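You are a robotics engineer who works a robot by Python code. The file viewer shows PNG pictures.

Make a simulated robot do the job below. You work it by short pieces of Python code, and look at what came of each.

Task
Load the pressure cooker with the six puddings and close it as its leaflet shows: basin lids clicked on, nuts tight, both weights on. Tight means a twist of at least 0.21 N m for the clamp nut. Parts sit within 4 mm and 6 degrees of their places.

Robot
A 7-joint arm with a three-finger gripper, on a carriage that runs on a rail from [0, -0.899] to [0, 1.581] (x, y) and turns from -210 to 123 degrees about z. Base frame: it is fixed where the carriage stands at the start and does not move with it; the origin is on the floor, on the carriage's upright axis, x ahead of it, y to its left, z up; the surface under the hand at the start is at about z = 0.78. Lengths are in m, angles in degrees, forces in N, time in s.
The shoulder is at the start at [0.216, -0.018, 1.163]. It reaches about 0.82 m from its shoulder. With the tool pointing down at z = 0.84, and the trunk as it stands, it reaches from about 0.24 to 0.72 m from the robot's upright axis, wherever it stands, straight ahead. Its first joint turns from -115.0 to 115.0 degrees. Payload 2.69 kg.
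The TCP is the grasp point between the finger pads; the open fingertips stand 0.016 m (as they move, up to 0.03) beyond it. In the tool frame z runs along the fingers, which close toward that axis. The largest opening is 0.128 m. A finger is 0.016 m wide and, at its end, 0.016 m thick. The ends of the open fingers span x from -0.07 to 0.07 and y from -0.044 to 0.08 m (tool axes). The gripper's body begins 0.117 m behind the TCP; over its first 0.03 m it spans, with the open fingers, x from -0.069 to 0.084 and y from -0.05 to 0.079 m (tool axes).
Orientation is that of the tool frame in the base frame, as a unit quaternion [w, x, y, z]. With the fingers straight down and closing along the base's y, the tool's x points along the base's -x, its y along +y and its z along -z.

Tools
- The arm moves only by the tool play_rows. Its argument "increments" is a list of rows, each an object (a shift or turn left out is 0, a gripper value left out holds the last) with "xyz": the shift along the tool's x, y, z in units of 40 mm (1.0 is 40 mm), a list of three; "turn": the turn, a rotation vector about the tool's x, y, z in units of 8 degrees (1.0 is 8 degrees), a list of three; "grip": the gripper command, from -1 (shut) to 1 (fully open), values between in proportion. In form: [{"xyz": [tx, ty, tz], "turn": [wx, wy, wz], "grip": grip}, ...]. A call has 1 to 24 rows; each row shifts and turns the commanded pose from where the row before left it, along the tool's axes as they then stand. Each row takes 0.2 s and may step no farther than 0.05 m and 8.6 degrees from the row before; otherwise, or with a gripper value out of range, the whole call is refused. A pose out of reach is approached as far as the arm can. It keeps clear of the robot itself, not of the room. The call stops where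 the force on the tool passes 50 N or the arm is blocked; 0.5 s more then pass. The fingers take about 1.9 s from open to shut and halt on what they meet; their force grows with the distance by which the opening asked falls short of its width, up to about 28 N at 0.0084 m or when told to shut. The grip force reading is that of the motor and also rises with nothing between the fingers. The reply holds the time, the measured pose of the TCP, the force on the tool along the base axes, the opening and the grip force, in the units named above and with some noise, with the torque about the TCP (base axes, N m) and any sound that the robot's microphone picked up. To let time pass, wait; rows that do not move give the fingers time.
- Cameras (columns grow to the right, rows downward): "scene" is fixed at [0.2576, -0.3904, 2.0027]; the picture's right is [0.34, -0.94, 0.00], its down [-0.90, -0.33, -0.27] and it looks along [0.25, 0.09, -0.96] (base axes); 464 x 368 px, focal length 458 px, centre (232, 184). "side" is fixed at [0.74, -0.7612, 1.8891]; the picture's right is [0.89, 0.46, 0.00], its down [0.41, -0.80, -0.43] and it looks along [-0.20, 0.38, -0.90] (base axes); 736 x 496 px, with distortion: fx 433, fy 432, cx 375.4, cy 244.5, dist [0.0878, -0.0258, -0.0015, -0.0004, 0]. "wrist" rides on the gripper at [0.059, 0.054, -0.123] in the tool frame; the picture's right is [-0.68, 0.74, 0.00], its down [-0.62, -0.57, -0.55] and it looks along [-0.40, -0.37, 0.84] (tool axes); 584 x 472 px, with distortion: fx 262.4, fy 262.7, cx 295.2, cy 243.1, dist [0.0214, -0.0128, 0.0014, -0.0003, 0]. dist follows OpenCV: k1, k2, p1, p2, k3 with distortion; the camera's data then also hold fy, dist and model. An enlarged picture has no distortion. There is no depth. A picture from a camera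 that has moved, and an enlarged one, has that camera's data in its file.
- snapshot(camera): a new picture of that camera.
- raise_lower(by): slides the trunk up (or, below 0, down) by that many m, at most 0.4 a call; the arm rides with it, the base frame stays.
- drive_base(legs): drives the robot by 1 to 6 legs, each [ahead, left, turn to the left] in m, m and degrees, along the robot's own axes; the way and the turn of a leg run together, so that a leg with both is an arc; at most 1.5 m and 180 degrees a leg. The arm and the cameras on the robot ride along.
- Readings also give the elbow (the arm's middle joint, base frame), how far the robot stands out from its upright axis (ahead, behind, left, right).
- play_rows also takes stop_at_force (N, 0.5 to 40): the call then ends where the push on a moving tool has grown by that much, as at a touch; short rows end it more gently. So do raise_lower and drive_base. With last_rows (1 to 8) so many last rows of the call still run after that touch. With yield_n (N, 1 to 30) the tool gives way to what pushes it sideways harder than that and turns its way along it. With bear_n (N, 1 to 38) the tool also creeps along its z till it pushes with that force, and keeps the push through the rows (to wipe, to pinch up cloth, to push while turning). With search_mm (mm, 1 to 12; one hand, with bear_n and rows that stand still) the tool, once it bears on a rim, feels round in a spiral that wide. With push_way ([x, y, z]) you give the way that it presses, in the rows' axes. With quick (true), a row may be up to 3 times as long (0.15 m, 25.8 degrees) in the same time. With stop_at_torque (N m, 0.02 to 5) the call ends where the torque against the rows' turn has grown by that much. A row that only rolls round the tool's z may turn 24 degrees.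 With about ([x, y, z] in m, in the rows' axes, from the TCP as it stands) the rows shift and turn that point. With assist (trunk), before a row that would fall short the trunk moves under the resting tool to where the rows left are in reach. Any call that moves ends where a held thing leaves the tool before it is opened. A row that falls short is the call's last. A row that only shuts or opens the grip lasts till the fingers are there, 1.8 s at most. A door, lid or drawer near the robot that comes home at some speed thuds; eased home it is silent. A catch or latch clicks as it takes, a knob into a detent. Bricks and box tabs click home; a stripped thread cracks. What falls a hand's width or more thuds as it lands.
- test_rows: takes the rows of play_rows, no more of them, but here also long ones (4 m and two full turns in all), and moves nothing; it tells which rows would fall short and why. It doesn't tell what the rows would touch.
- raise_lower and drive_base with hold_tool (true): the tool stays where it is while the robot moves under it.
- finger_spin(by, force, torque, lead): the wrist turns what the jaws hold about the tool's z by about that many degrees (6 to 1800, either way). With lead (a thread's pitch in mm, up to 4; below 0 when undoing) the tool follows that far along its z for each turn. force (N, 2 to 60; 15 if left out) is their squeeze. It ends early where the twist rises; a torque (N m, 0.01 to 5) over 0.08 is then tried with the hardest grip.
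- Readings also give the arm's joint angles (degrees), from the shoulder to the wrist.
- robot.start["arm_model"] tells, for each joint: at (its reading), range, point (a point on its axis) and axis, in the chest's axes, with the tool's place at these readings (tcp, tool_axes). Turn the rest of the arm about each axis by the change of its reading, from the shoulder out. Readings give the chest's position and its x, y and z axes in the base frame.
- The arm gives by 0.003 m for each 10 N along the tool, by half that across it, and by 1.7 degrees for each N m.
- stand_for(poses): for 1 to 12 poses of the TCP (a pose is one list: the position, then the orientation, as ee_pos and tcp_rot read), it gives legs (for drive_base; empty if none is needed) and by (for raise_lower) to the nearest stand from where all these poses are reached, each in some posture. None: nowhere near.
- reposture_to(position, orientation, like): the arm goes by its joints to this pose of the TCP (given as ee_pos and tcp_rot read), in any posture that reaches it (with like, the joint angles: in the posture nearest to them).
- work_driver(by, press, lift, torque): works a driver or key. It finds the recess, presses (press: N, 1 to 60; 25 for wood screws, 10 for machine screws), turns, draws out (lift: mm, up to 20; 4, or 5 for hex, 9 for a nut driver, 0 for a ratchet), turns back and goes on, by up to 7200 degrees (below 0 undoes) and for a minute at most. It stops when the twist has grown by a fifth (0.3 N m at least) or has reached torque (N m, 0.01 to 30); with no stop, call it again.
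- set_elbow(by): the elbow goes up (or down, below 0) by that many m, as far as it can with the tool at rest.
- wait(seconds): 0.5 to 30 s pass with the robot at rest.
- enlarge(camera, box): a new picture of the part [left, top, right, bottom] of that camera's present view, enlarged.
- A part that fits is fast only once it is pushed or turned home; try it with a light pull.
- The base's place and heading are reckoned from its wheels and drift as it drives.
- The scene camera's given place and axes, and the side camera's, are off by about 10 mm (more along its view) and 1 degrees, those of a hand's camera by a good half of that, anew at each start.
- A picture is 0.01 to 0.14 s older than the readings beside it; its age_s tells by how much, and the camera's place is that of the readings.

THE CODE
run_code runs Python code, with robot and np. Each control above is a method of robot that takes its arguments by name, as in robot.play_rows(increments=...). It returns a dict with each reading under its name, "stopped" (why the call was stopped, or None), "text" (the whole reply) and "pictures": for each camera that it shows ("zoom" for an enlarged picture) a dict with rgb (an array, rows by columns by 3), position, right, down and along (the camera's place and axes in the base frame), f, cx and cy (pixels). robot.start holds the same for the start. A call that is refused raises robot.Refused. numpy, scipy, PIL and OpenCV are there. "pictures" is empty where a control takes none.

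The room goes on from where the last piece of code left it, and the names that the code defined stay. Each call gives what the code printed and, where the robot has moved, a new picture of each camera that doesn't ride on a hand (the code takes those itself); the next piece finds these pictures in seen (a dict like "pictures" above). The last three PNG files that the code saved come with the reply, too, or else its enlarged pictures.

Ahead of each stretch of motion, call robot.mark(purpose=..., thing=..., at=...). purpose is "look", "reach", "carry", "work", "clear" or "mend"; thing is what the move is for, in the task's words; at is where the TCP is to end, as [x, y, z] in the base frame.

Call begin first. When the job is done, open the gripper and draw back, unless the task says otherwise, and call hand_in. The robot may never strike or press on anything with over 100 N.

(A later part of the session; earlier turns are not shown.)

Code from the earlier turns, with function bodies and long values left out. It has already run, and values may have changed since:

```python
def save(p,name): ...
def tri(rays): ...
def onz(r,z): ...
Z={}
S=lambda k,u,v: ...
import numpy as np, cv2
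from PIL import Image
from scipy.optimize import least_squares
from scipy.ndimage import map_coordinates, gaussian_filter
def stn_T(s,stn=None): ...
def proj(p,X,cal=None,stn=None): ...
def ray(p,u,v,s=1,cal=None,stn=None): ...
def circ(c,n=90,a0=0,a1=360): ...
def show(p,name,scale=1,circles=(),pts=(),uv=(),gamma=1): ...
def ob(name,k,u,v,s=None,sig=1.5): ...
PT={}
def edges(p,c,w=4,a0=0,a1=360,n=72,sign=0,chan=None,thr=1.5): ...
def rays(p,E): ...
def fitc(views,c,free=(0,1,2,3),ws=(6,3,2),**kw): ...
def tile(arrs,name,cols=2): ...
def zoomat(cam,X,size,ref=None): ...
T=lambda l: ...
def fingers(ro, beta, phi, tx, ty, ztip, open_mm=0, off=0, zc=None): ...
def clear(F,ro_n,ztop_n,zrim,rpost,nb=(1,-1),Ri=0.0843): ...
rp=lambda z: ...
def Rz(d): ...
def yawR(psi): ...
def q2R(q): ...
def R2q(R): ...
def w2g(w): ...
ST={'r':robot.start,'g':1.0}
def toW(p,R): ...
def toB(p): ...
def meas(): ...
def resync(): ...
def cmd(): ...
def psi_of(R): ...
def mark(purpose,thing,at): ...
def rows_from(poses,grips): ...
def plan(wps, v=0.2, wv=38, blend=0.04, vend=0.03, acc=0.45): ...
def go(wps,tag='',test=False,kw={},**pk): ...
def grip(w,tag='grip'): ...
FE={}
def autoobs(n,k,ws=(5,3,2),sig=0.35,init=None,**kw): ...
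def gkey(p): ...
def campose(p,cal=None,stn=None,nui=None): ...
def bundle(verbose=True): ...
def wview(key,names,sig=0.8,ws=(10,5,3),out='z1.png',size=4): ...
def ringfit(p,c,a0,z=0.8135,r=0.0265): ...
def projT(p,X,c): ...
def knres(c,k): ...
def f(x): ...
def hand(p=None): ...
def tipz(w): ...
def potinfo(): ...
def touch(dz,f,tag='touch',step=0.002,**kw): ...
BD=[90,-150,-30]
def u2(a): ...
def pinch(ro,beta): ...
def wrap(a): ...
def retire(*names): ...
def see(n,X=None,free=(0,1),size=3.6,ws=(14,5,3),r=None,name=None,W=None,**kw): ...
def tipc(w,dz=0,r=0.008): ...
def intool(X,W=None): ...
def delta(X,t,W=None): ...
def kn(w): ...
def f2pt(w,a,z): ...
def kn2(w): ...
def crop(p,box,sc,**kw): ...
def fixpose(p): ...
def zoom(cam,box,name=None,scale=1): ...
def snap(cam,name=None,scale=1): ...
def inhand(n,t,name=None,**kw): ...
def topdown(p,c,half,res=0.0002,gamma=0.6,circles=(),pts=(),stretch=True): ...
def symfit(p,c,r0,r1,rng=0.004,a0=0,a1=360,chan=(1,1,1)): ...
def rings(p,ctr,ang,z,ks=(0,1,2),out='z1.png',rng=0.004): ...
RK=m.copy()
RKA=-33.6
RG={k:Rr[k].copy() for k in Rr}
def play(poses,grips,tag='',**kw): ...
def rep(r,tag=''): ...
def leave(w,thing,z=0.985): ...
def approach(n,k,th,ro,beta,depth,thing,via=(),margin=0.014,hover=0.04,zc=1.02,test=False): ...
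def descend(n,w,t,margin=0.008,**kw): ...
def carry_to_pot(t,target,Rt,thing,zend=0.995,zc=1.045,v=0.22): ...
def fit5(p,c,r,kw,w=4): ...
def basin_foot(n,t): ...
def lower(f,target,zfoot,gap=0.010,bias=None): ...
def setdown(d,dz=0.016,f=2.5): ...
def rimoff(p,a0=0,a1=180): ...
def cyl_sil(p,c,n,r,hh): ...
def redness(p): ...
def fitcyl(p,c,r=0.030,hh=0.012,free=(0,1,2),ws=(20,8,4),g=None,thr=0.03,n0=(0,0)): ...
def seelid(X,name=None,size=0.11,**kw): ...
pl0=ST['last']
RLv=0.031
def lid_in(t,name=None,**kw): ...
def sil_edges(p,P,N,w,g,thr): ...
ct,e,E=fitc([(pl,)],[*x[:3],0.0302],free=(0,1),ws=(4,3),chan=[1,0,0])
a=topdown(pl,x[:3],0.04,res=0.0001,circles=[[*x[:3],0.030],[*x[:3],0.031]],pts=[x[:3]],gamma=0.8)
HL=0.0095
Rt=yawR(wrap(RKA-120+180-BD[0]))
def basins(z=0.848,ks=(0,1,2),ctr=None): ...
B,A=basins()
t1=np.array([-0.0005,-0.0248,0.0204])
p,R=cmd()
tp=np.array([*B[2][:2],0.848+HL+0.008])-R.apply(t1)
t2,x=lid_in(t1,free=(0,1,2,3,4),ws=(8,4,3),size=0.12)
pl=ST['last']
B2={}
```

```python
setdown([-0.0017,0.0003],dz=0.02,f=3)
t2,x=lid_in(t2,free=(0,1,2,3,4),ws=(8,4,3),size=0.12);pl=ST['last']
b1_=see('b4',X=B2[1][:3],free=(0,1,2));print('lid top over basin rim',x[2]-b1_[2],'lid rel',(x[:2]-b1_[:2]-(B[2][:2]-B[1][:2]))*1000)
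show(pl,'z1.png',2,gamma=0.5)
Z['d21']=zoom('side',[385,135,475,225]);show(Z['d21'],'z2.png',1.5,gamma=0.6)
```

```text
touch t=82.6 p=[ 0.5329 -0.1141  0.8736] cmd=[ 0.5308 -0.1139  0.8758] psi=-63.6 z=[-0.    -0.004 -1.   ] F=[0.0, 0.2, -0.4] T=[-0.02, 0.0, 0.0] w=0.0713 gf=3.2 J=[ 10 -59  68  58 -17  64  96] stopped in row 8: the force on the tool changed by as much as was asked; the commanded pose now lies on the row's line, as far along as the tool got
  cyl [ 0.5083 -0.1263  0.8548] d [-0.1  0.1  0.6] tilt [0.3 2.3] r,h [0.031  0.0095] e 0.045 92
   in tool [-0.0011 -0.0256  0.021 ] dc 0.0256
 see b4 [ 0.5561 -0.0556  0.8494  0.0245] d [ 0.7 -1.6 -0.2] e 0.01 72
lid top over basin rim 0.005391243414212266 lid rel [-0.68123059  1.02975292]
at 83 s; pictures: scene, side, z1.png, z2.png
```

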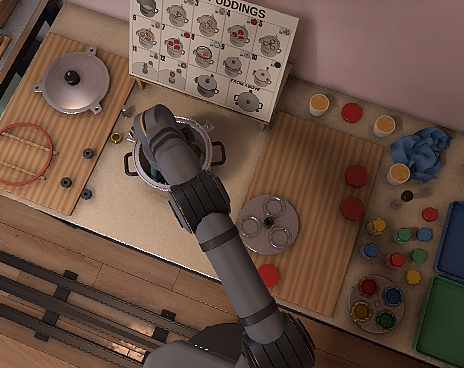

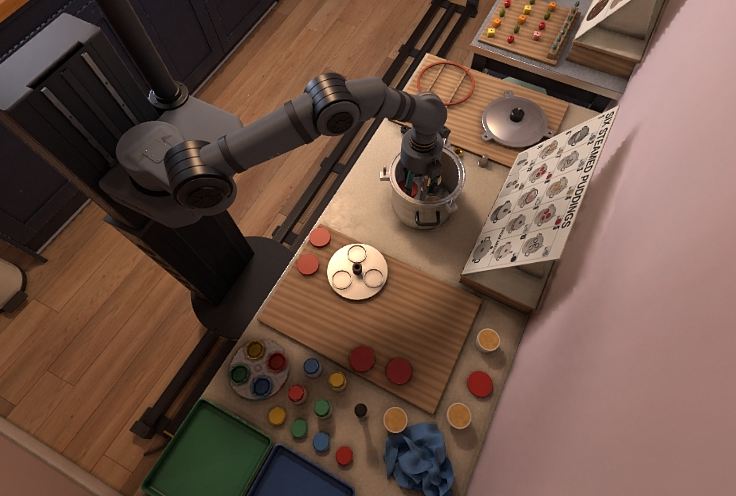

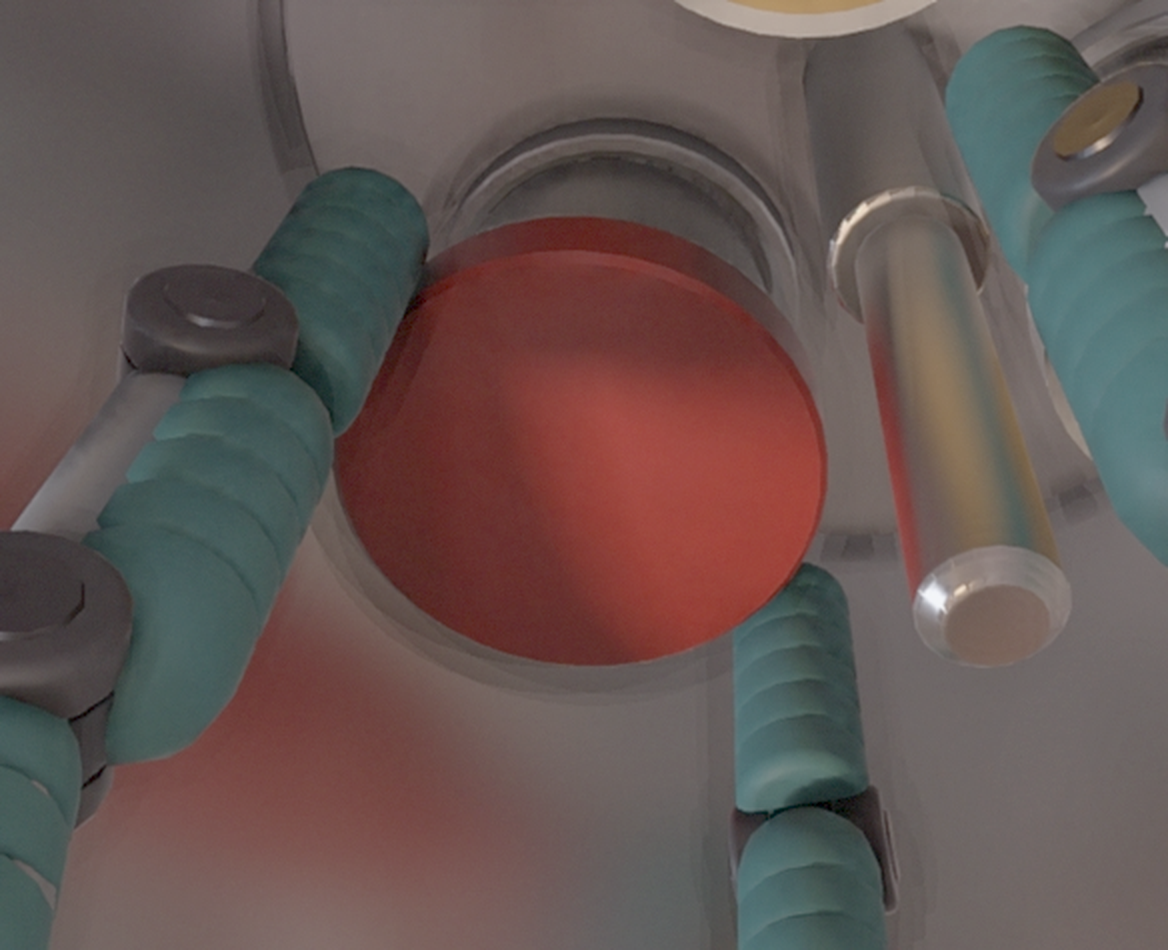

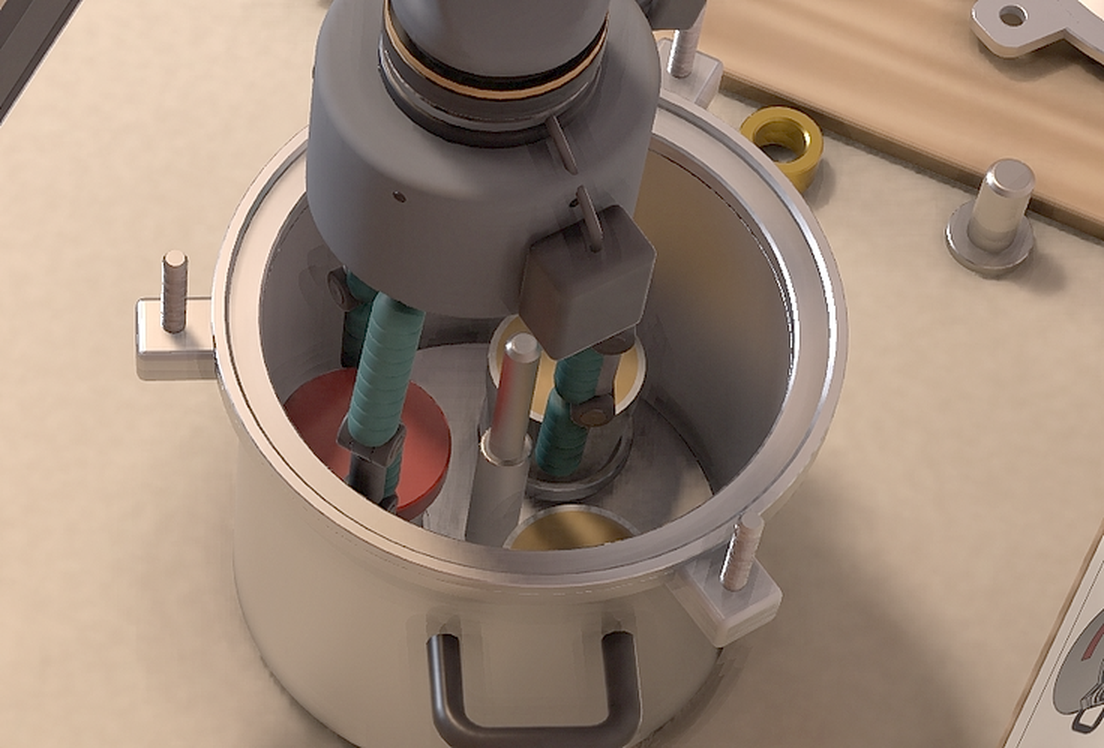

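```python
p,R=cmd();mark('work','basin lid',p+[0,0,-0.004])
grip(0.0645)
r=touch(-0.009,18,'press',step=0.001)
t3,x=lid_in(t2,free=(0,1,2,3,4),ws=(8,4,3),size=0.12);pl=ST['last']
b1_=see('b4',X=B2[1][:3],free=(0,1,2));print('lid top over basin rim',x[2]-b1_[2])
show(pl,'z1.png',2,gamma=0.5)
```

```text
grip t=87.7 p=[ 0.5328 -0.1141  0.8735] cmd=[ 0.5308 -0.1139  0.8758] psi=-63.7 z=[-0.    -0.004 -1.   ] F=[-0.1, 0.4, -0.1] T=[-0.03, 0.01, -0.01] w=0.0704 gf=15.8 J=[ 10 -59  68  58 -17  64  96] mean force: [0.01, 0.0, -0.11]
press t=89.8 p=[ 0.5322 -0.1138  0.8707] cmd=[ 0.5308 -0.1139  0.8668] psi=-63.7 z=[-0.002 -0.011 -1.   ] F=[0.6, 1.6, 11.7] T=[-0.31, 0.11, -0.01] w=0.0704 gf=16.1 J=[  9 -58  68  58 -18  64  96] 
  cyl [ 0.5081 -0.1265  0.8464] d [-0.3 -0.2  0.6] tilt [1. 4.] r,h [0.031  0.0095] e 0.042 85
   in tool [-0.0011 -0.0259  0.0204] dc 0.026
 see b4 [ 0.5552 -0.0555  0.8446  0.0245] d [-0.2 -1.5 -5.1] e 0.04 72
lid top over basin rim 0.0018040072216833902
at 90 s; pictures: scene, side, z1.png
```

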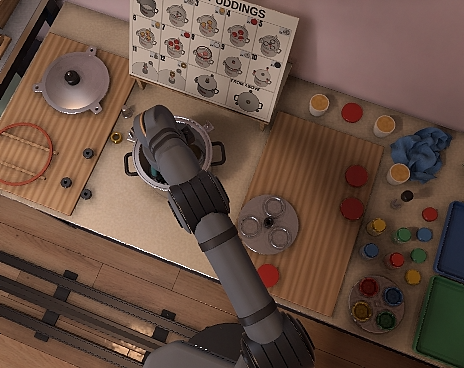

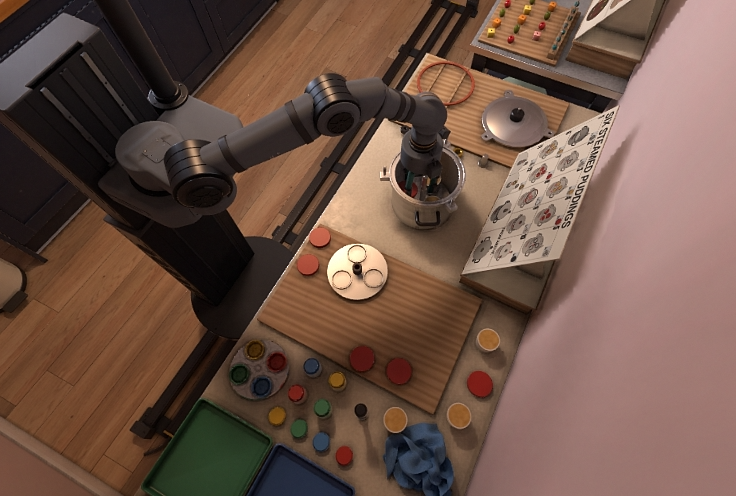

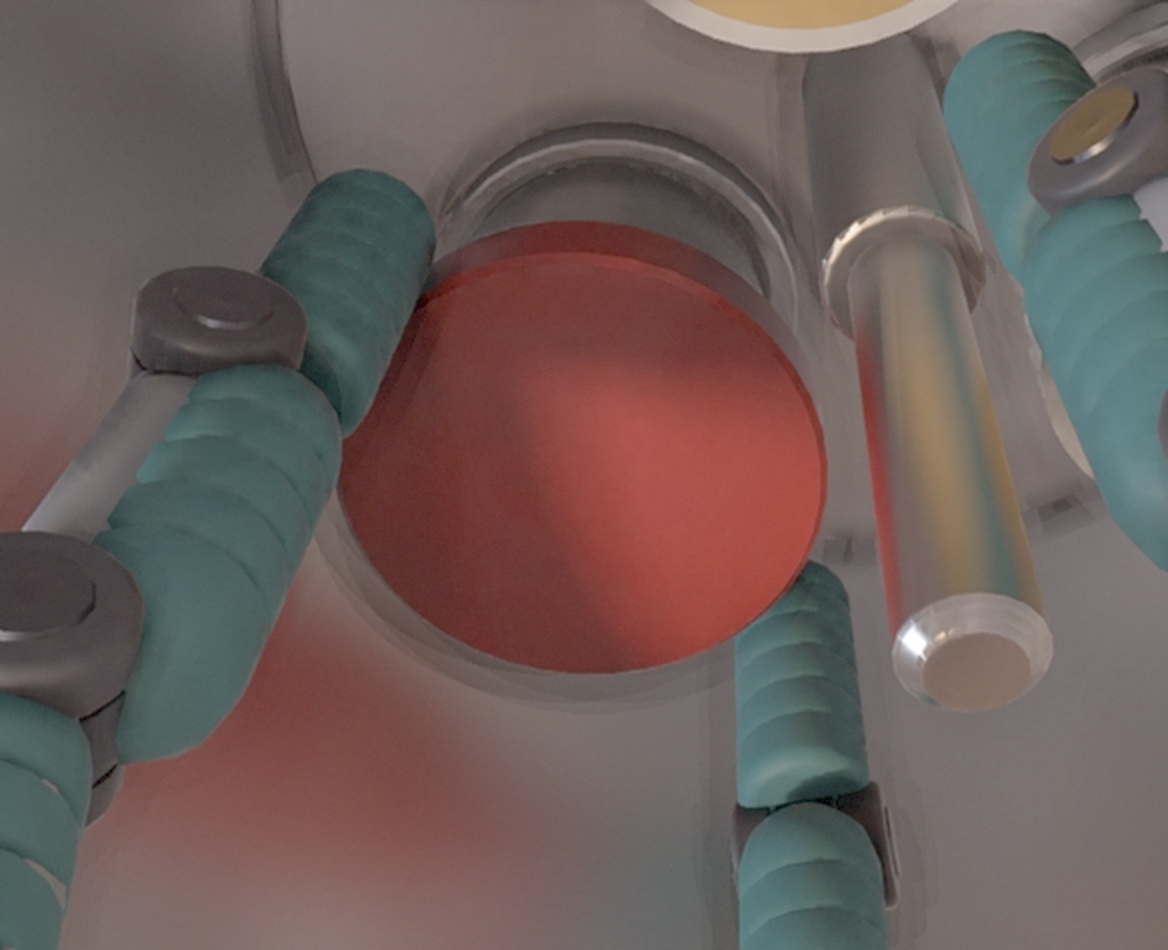

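```python
r=touch(-0.005,11,'press',step=0.001)
print(r['text'])
t3,x=lid_in(t3,free=(0,1,2,3,4),ws=(8,4,3),size=0.12);pl=ST['last']
b1_=see('b4',X=b1_[:3],free=(0,1,2));c5,n5=fit5(ST['last'],b1_,0.0245,FE['b1']['kw']);print('lid top over basin rim',x[2]-b1_[2])
show(pl,'z1.png',2,gamma=0.5)
Z['d22']=zoom('side',[385,135,475,225]);show(Z['d22'],'z2.png',1.5,gamma=0.6)
```

```text
press t=91.0 p=[ 0.5333 -0.1139  0.8665] cmd=[ 0.5308 -0.1139  0.8618] psi=-63.5 z=[-0.004 -0.007 -1.   ] F=[2.0, -0.3, 13.0] T=[-0.19, 0.23, 0.06] w=0.0704 gf=14.9 J=[  9 -58  69  58 -17  63  96] 
t: 91.0
ee_pos: [0.5321, -0.1121, 0.8665]
tcp_rot: [0.0, 0.525, 0.851, -0.004]
ft_force: [2.0, -0.3, 13.0]
ft_torque: [-0.19, 0.23, 0.06]
grip_width: 0.0704
gripper_force: 14.9
joint angles: [8.9, -58.0, 68.8, 57.6, -17.3, 63.3, 95.8]
elbow: [0.3994, -0.2677, 1.2564]
joints allow a turn about the tool's z of: [80.0, -270.0]
trunk travel left (down, up): [-0.802, 0.188]
robot x, y, heading: [0.0012, -0.456, 0.2]
stands out: [0.602, 0.219, 2.25, 0.651]
chest position: [-0.0003, -0.4591, 1.1859]
chest axes: [[1.0, 0.0057, 0.001], [-0.0057, 1.0, 0.0007], [-0.001, -0.0007, 1.0]]
  cyl [ 0.5082 -0.1263  0.8434] d [0.1 0.2 2.1] tilt [5.1 9.7] r,h [0.031  0.0095] e 0.028 59
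   in tool [-0.0011 -0.0257  0.0184] dc 0.0258
 see b4 [ 0.5545 -0.0553  0.8436  0.0245] d [-0.7  0.2 -1. ] e 0.03 72
   fit5 [ 0.5544 -0.0553  0.8438] tilt deg [-0.8 -1. ] e 0.013
lid top over basin rim -0.0001709102097900983
at 91 s; pictures: scene, side, z1.png, z2.png
```

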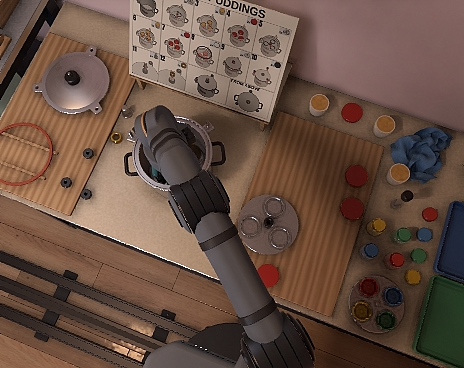

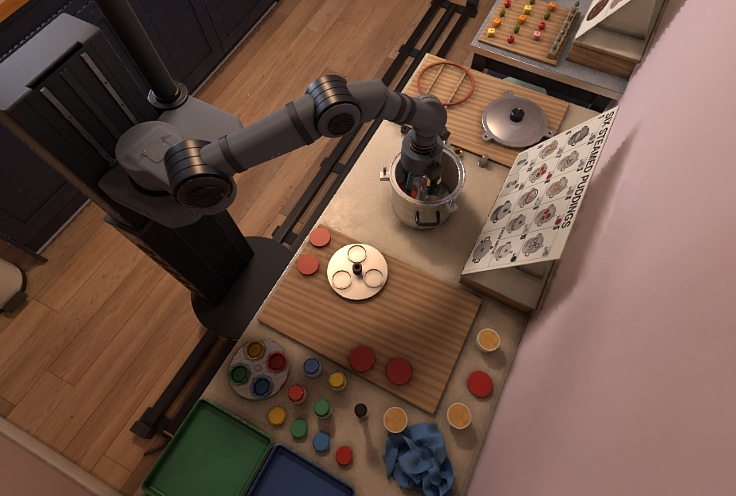

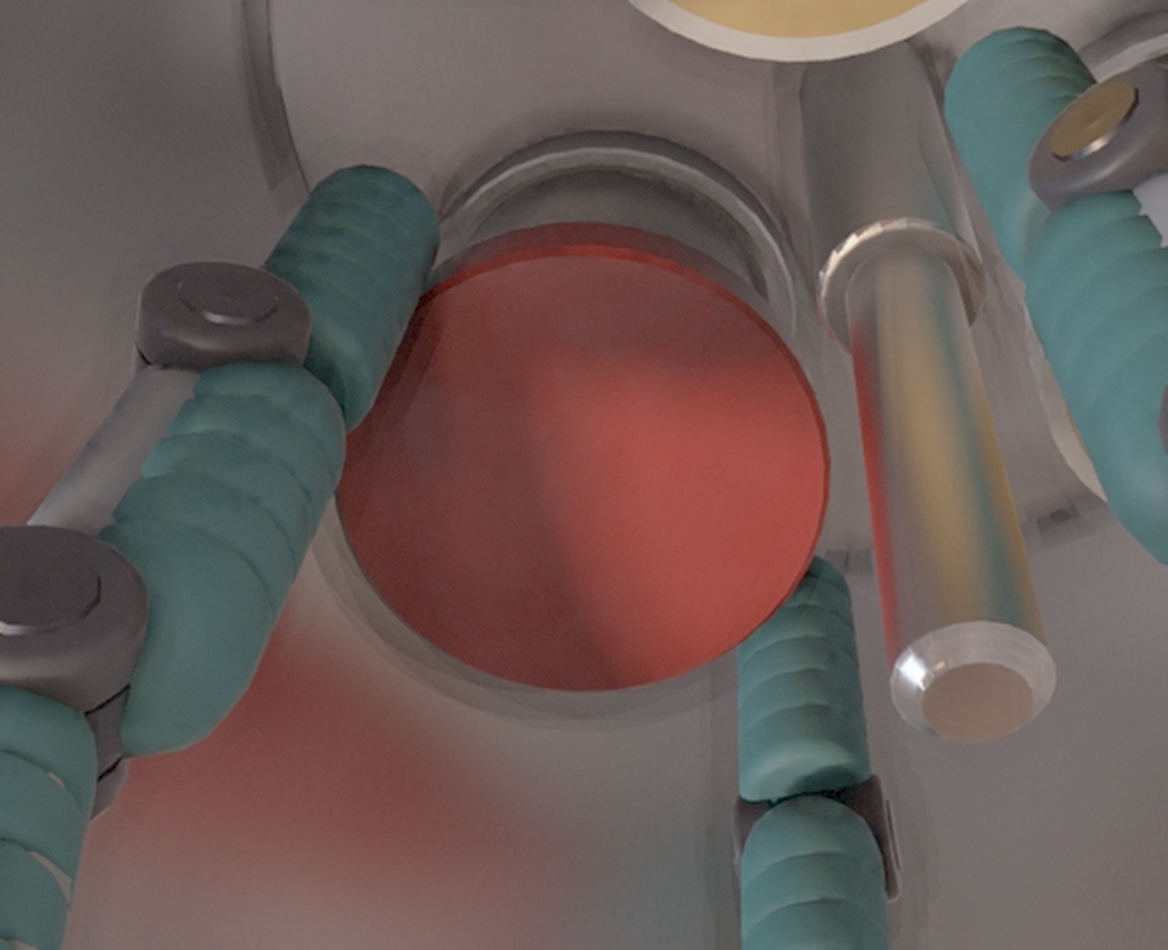

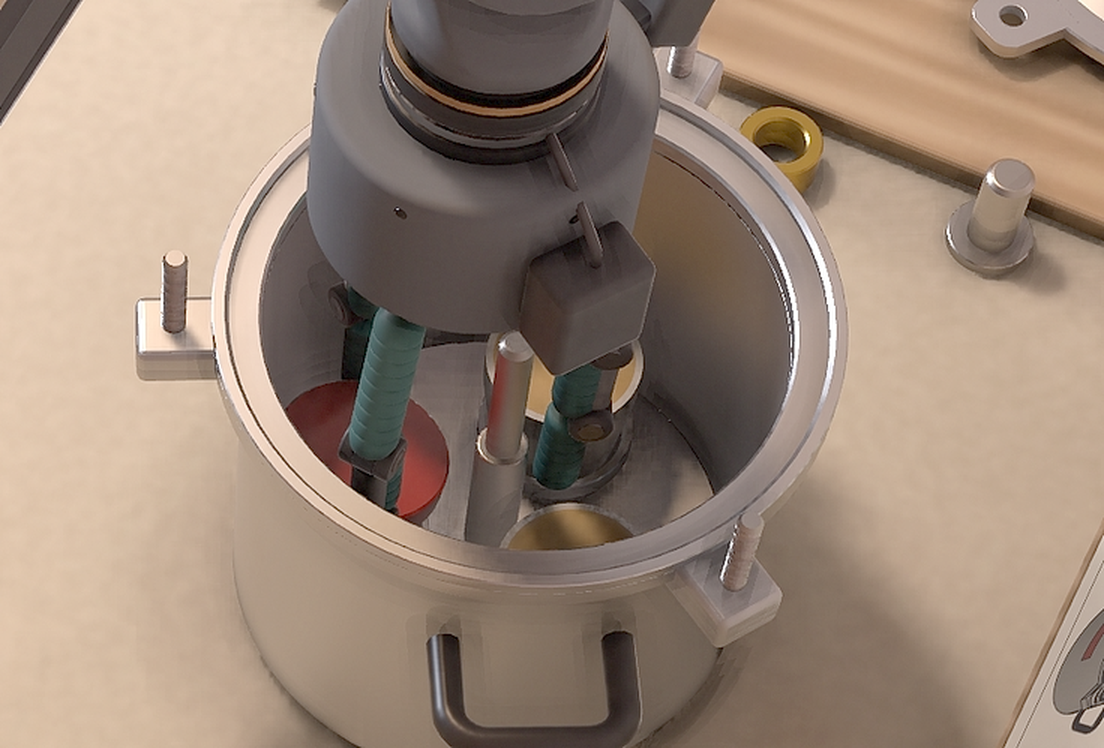

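```python
p,R=cmd();mark('mend','basin lid',p+[0,0,0.009])
play([(p+[0,0,0.005],R),(p+[0,0,0.009],R)],[None,None])
pa_=zoom('wrist',[190,170,360,310])
grip(0.078)
pb_=zoom('wrist',[190,170,360,310])
tile([show(pa_,None,1.4,gamma=0.5),show(pb_,None,1.4,gamma=0.5)],'z1.png')
b1_=see('b4',X=[*b1_[:2],0.849],free=(0,1,2));c5,n5=fit5(ST['last'],b1_,0.0245,FE['b1']['kw'])
t3,x=lid_in(t3,'z2.png',free=(0,1,2,3,4),ws=(12,6,3),size=0.12);print('lid top over basin rim',x[2]-b1_[2])
```

```text
t=91.7 p=[ 0.5315 -0.1154  0.8676] cmd=[ 0.5308 -0.1139  0.8708] psi=-63.5 z=[-0.    -0.004 -1.   ] F=[1.7, 0.0, 0.6] T=[0.02, -0.03, 0.0] w=0.07 gf=14.6 J=[ 10 -59  68  59 -17  63  96] 
grip t=92.3 p=[ 0.5314 -0.1136  0.868 ] cmd=[ 0.5308 -0.1139  0.8708] psi=-63.5 z=[-0.001 -0.006 -1.   ] F=[0.0, -0.1, 0.5] T=[-0.02, 0.02, -0.03] w=0.0779 gf=0.0 J=[ 10 -59  68  58 -17  63  96] mean force: [0.47, 0.16, 0.15]
 see b4 [ 0.5572 -0.0551  0.8501  0.0245] d [2.7 0.1 1.1] e 0.02 72
   fit5 [ 0.5572 -0.0552  0.8502] tilt deg [ 0.1 -0.4] e 0.015
  cyl [ 0.5085 -0.1299  0.848 ] d [ 0.3 -3.6 -4.4] tilt [0.5 1. ] r,h [0.031  0.0095] e 0.066 108
   in tool [-0.0044 -0.027   0.0228] dc 0.0274
lid top over basin rim -0.0020898881044850715
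at 92 s; pictures: scene, side, z1.png, z2.png
```

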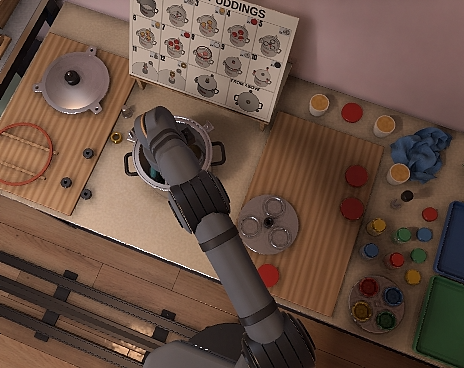

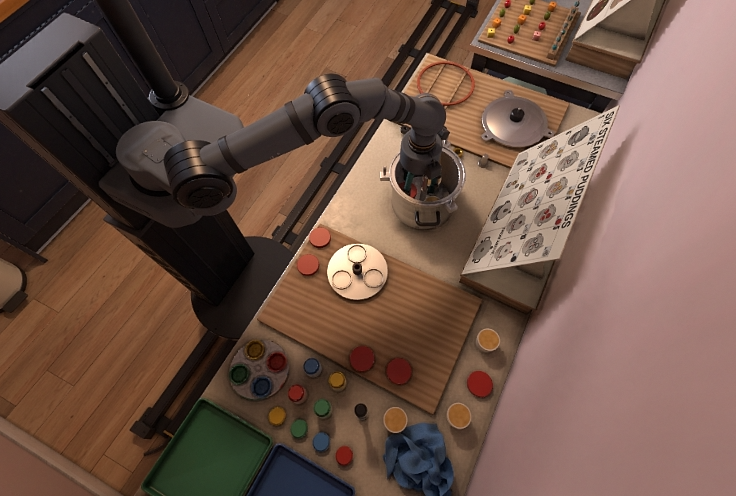

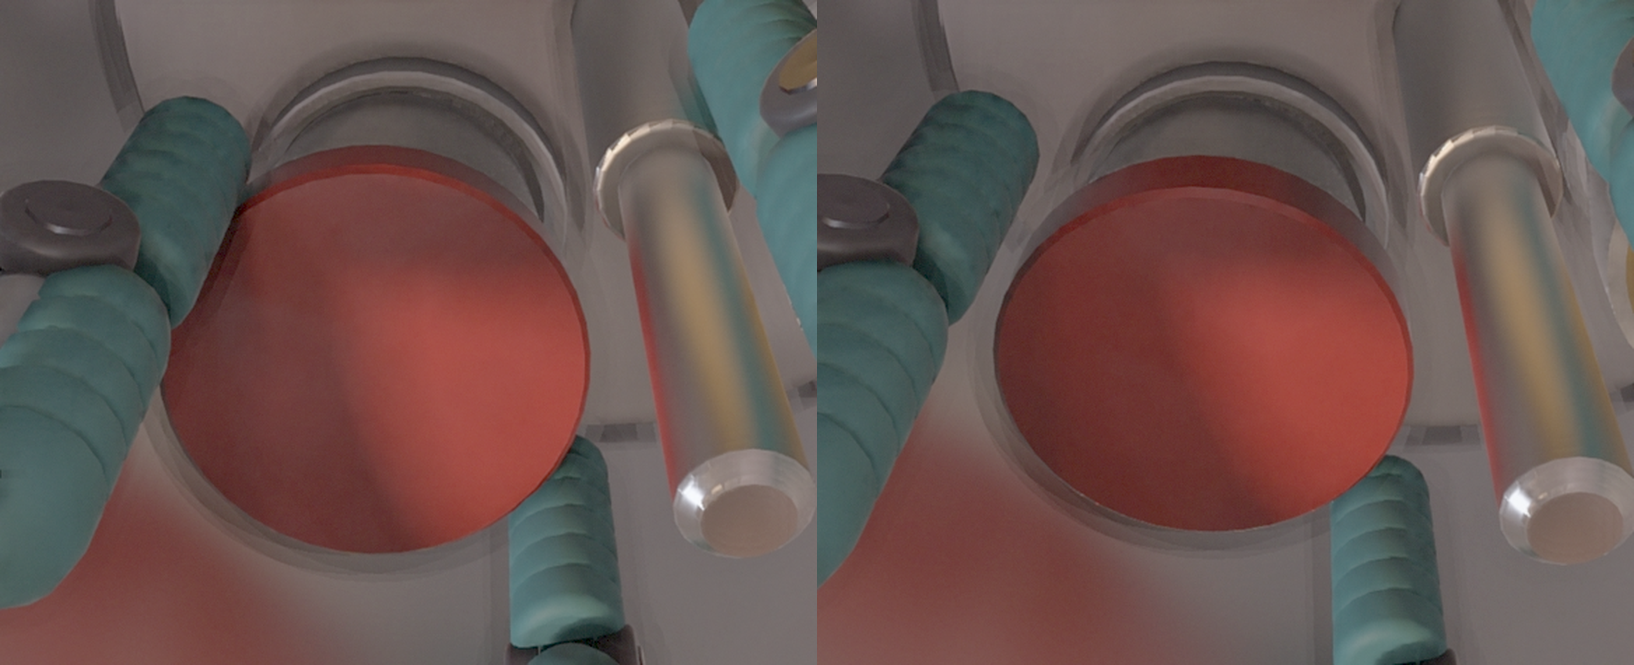

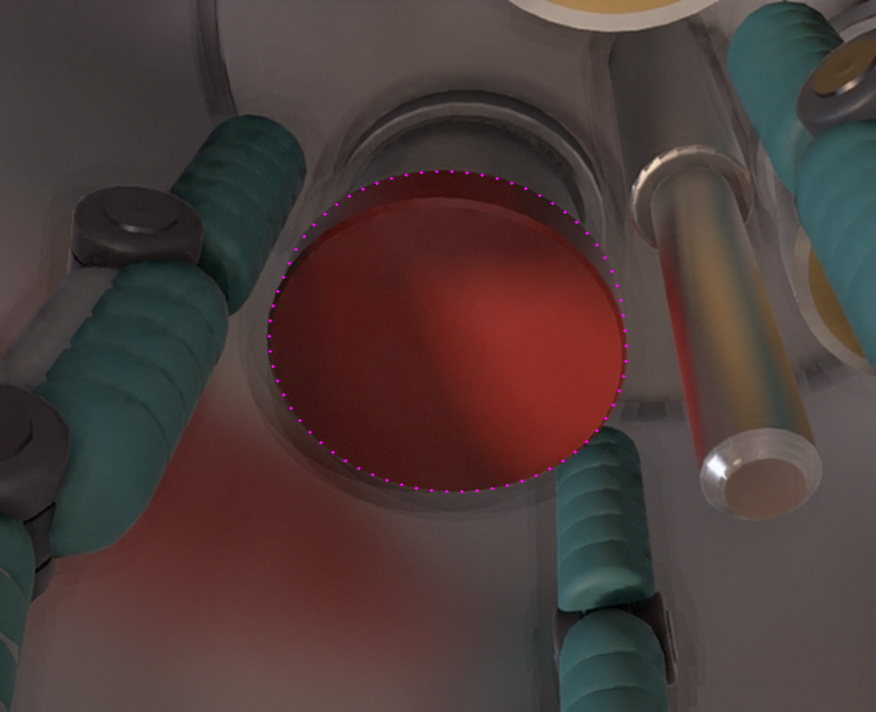

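```python
RLv=0.030;HL=0.0093
t4,x=lid_in(t3+[0.002,0.0027,-0.005],free=(0,1,2),ws=(12,6,3),size=0.12);print('over rim',x[2]-b1_[2])
p,R=cmd();d=R.apply([t4[0]-0.0005,t4[1]+0.0235,0]);print(d)
mark('work','basin lid',p+d+[0,0,-0.003])
play([(p+d,R)],[None]);grip(0.063)
r=touch(-0.010,17,'press',step=0.001)
t5,x=lid_in(t4,'z1.png',free=(0,1,2,3,4),ws=(12,6,3),size=0.12)
b1_=see('b4',X=[*b1_[:2],0.845],free=(0,1,2));print('lid top over basin rim',x[2]-b1_[2])
```

```text
cyl [ 0.5101 -0.1263  0.8539] d [0.1 0.6 0.9] tilt [0. 0.] r,h [0.03   0.0093] e 0.083 105
   in tool [-0.0019 -0.024   0.0169] dc 0.0241
over rim 0.003797532767420342
[ 0.00063524 -0.00240328  0.        ]
 t=93.0 p=[ 0.5322 -0.1181  0.8684] cmd=[ 0.5314 -0.1163  0.8708] psi=-63.5 z=[-0.    -0.004 -1.   ] F=[-0.2, 0.8, -0.3] T=[-0.02, 0.0, 0.01] w=0.0779 gf=0.1 J=[ 10 -59  68  59 -17  62  96] 
grip t=98.1 p=[ 0.5325 -0.1178  0.8686] cmd=[ 0.5314 -0.1163  0.8708] psi=-63.5 z=[-0.    -0.004 -1.   ] F=[1.6, 0.7, 0.7] T=[0.03, -0.04, 0.0] w=0.0696 gf=18.6 J=[ 10 -59  68  59 -17  62  96] mean force: [1.13, 0.83, 0.54]
press t=101.2 p=[ 0.5335 -0.1157  0.868 ] cmd=[ 0.5314 -0.1163  0.8702] psi=-63.6 z=[-0.002 -0.003 -1.   ] F=[-1.2, 1.7, 3.0] T=[0.05, 0.09, -0.03] w=0.0696 gf=18.0 J=[ 10 -59  68  58 -17  63  96] heard: snap | stopped in row 10: the force on the tool changed by as much as was asked; the commanded pose now lies on the row's line, as far along as the tool got
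  cyl [ 0.5101 -0.1263  0.8522] d [-0.7  2.5 -1.1] tilt [0.2 1.1] r,h [0.03   0.0093] e 0.055 91
   in tool [ 0.0006 -0.0235  0.018 ] dc 0.0235
 see b4 [ 0.5556 -0.0556  0.8505  0.0245] d [-1.5 -0.4  5.5] e 0.02 72
lid top over basin rim 0.0016875761968598857
at 105 s; pictures: scene, side, z1.png
```

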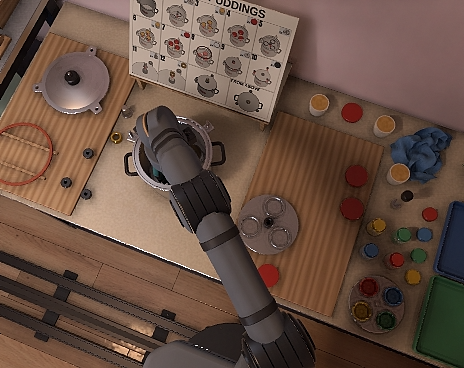

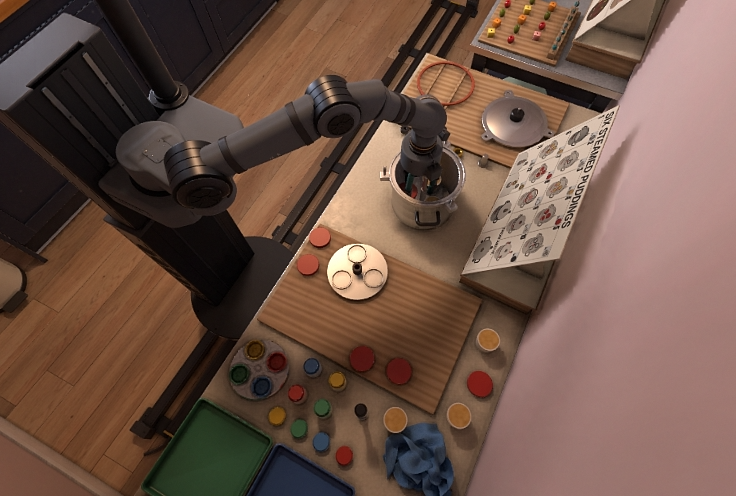

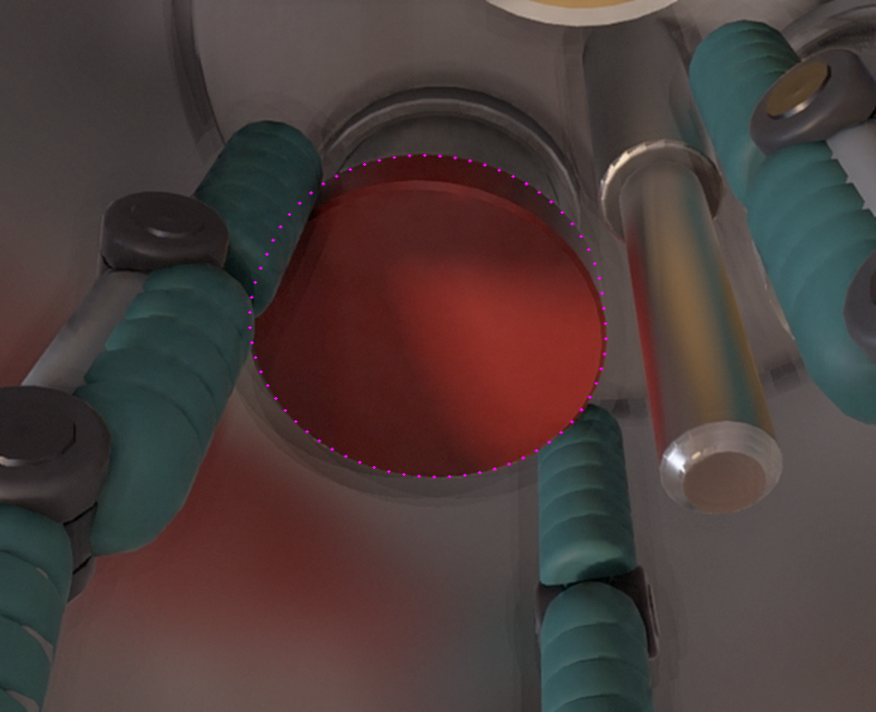

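```python
def pullcheck(box=(190,170,360,310),dz=0.0045):
    p,R=cmd();mark('work','basin lid',p+[0,0,dz]);a=zoom('wrist',box)
    r=play([(p+[0,0,dz],R)]*4,[None]*4,'pull');b=zoom('wrist',box)
    tile([show(a,None,1.4,gamma=0.5),show(b,None,1.4,gamma=0.5)],'z1.png');return r
r=pullcheck()
```

```text
pull t=108.0 p=[ 0.5332 -0.1164  0.8698] cmd=[ 0.5314 -0.1163  0.8747] psi=-63.5 z=[ 0.001 -0.006 -1.   ] F=[-0.5, -0.1, -0.2] T=[0.03, -0.02, 0.0] w=0.0693 gf=27.4 J=[ 10 -59  68  59 -17  63  96] mean force: [-0.06, 0.21, -1.34]
at 109 s; pictures: scene, side, z1.png
```

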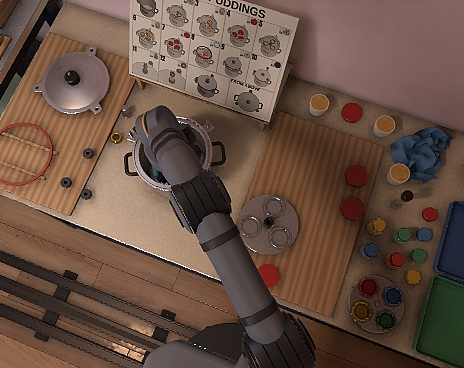

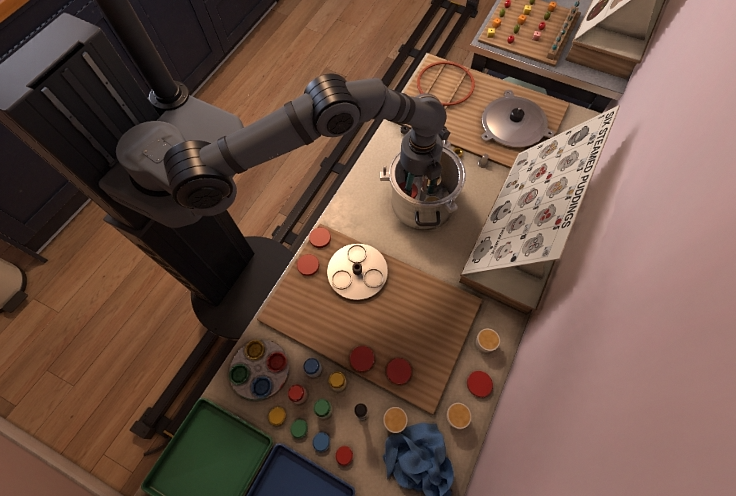

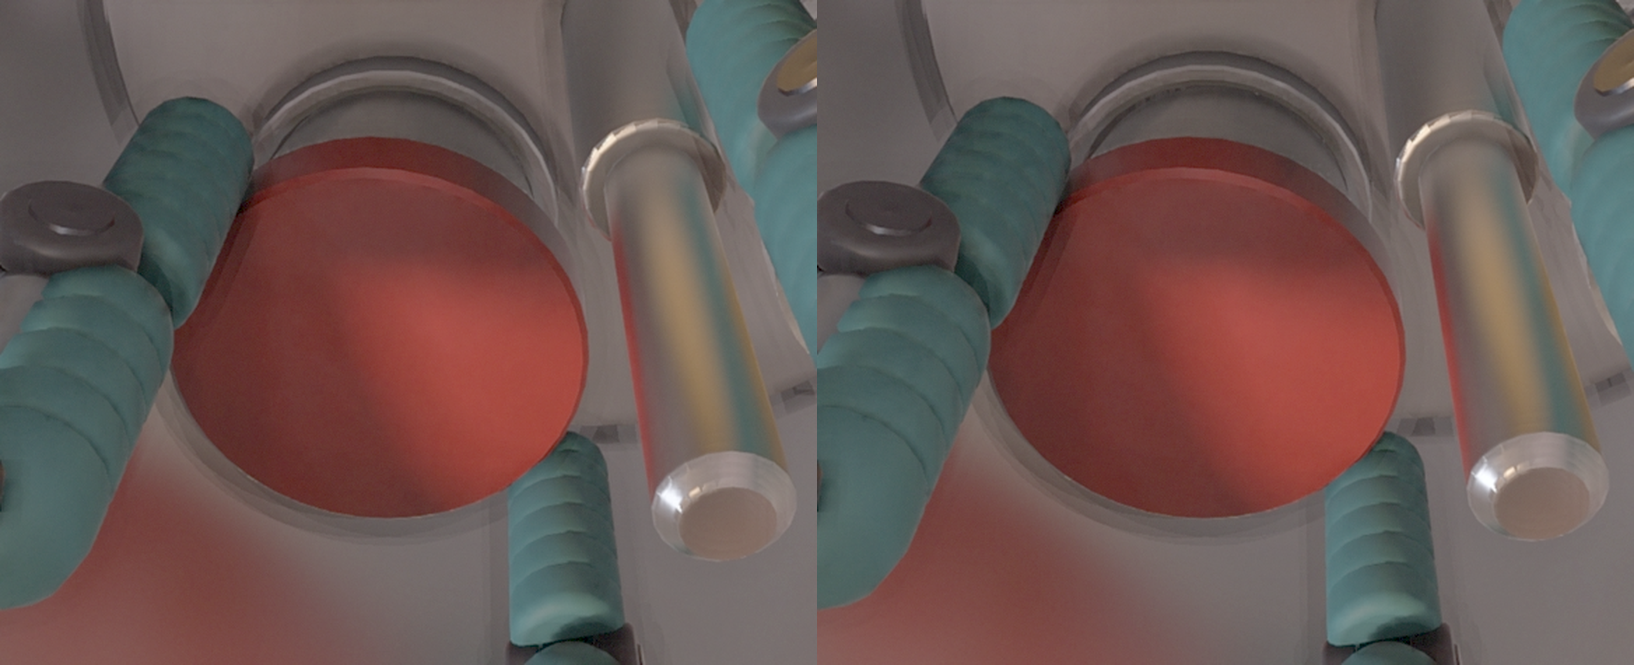

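```python
p,R=cmd();play([(p+[0,0,-0.0028],R)],[None])
leave(0.077,'basin lid')
RLe=0.0295
wl,tl=approach('l5',2,RKA+120+180,RLe,-5,0.011,'basin lid',hover=0.03)
x=seelid(PT['l5']+[0,0.003,0.004],'z1.png',r=RLv,hh=HL,free=(0,1,2));print(wl,tl,intool(x).round(4))
Z['s23']=zoom('scene',[135,118,213,190]);show(Z['s23'],'z2.png',2,gamma=0.7)
SB={}
for k in(0,1):
    SB[k],e,_=fitc([(Z['s23'],)],[*RG[k][:2],0.848,0.0245],free=(0,1),ws=(8,4,2),**FE['b1']['kw']);print(k,SB[k].round(4),e)
xs=fitcyl(Z['s23'],np.array([*RG[2][:2],0.85]),r=RLv,hh=HL,free=(0,1),ws=(8,4,2))
```

```text
t=111.6 p=[ 0.533  -0.1157  0.8677] cmd=[ 0.5314 -0.1163  0.8719] psi=-63.5 z=[ 0.002 -0.004 -1.   ] F=[-0.6, 0.0, 0.5] T=[-0.04, 0.04, -0.01] w=0.0693 gf=20.0 J=[ 10 -59  68  59 -17  62  96] 
grip t=112.5 p=[ 0.533  -0.1157  0.8677] cmd=[ 0.5314 -0.1163  0.8719] psi=-63.5 z=[ 0.002 -0.004 -1.   ] F=[0.1, 0.6, 0.0] T=[-0.01, -0.02, 0.0] w=0.0774 gf=0.1 J=[ 10 -59  68  59 -17  62  96] mean force: [-0.21, 0.23, -0.05]
 t=113.8 p=[ 0.5317 -0.1155  0.946 ] cmd=[ 0.5314 -0.1163  0.95  ] psi=-63.5 z=[ 0.002 -0.004 -1.   ] F=[0.5, 0.0, 0.1] T=[0.01, 0.0, 0.0] w=0.0774 gf=0.1 J=[  8 -57  58  61 -20  72  93] 
 t=117.3 p=[ 0.3618 -0.4622  0.847 ] cmd=[ 0.3623 -0.4629  0.8495] psi=-63.6 z=[ 0.001 -0.003 -1.   ] F=[-0.1, -1.0, 0.3] T=[0.04, -0.04, 0.0] w=0.0845 gf=0.1 J=[  74 -103   48  126   -3    6   93] 
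  cyl [ 0.3639 -0.4374  0.8065] d [ 0.1 -2.3  0.7] tilt [0. 0.] r,h [0.03   0.0093] e 0.303 126
0.0702729915662821 [0.02150849 0.01241829 0.01776173] [0.0221 0.0128 0.043 ]
0 [ 0.5947 -0.1328  0.848   0.0245] 0.030738252464320923
1 [ 0.556  -0.0566  0.848   0.0245] 0.02486414755761314
  cyl [ 0.5109 -0.1276  0.85  ] d [ 0.6 -1.1  0. ] tilt [0. 0.] r,h [0.03   0.0093] e 0.134 78
at 117 s; pictures: scene, side, z1.png, z2.png
```

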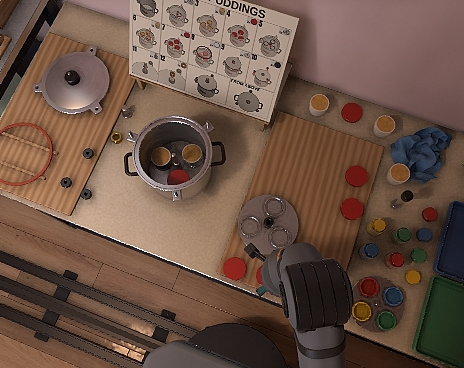

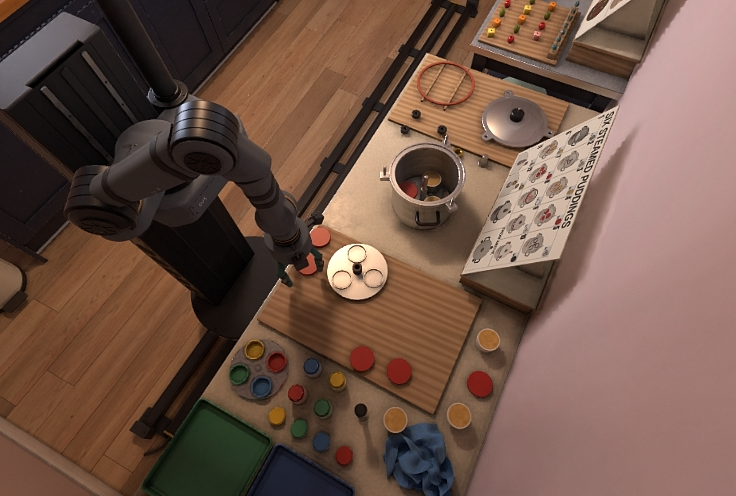

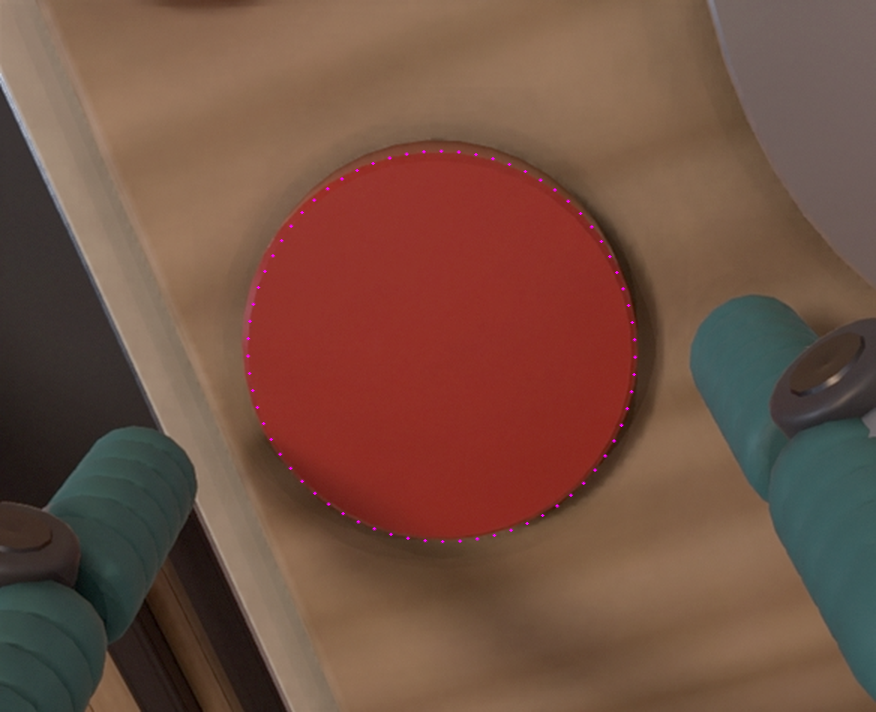

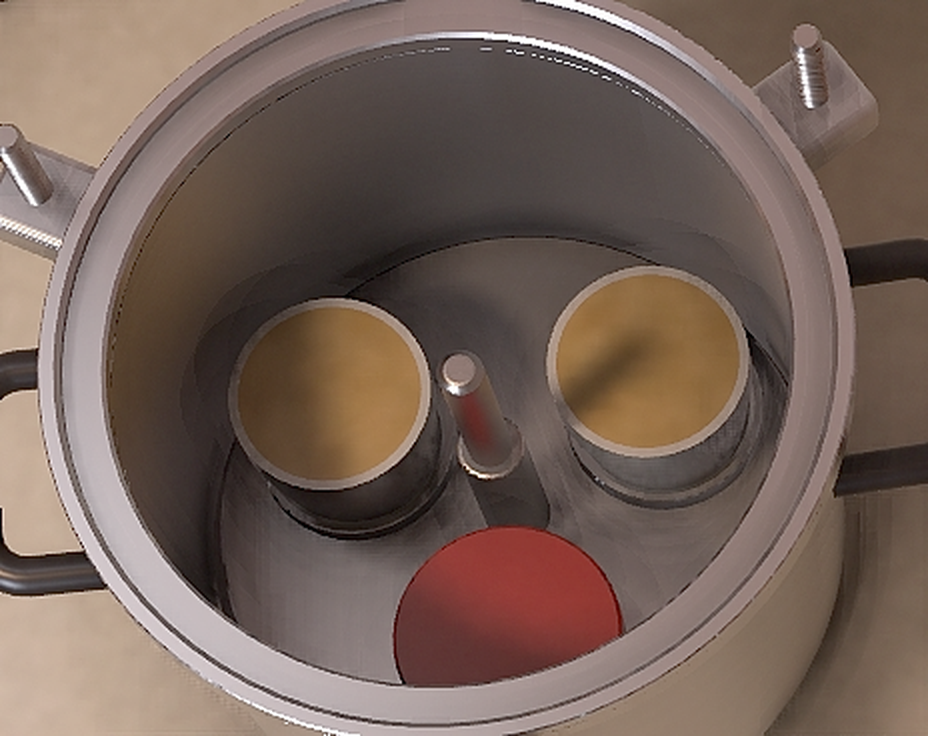

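```python
def lidtop(p,X,ws=(20,8,4,3),span=112,r=0.030,fixz=False,name=None):
    g=redness(p);c=np.array([*X[:3],r])-[0,0,0.001,0];o,_=campose(p)
    for it,w in enumerate(ws):
        az=np.degrees(np.arctan2(c[1]-o[1],c[0]-o[0]));C=circ(c,110,az-span,az+span);P=proj(p,C);N=proj(p,circ(c+[0,0,0,1e-4],110,az-span,az+span))-P
        T=np.gradient(P,axis=0);T/=np.linalg.norm(T,axis=1)[:,None];N2=np.c_[T[:,1],-T[:,0]];N2*=np.sign(np.sum(N2*N,1))[:,None]
        E=sil_edges(p,P,N2,w,g,0.02);oo,d=rays(p,E);fr=[0,1] if (it==0 or fixz) else [0,1,2]
        def res(y):
            cc=c.copy();cc[fr]=y;Q=oo+d*((cc[2]-oo[2])/d[:,2])[:,None];return (np.hypot(Q[:,0]-cc[0],Q[:,1]-cc[1])-r)*1000
        s=least_squares(res,c[fr],loss='cauchy',f_scale=0.5 if it==0 else 0.08,x_scale=0.001);c[fr]=s.x
    ST['img']=show(p,name,1.5,[c],uv=E[::2],gamma=0.6);x=c[:3]+[0,0,0.001]
    print('  lid',x.round(4),'d',((x-X[:3])*1000).round(1),'e',np.median(np.abs(s.fun)).round(3),len(E));return x
x=lidtop(ST['last'],x,name='z1.png');print(intool(x).round(4))
print('first lid on the board, earlier:');x0=lidtop(pl0,np.array([0.4505,-0.5885,0.806]),name='z2.png')
```

```text
lid [ 0.3645 -0.4352  0.8105] d [0.6 2.2 4. ] e 0.077 110
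[0.0238 0.0143 0.0391]
first lid on the board, earlier:
  lid [ 0.4513 -0.5872  0.8093] d [0.8 1.3 3.3] e 0.068 100
at 117 s; pictures: z1.png, z2.png
```

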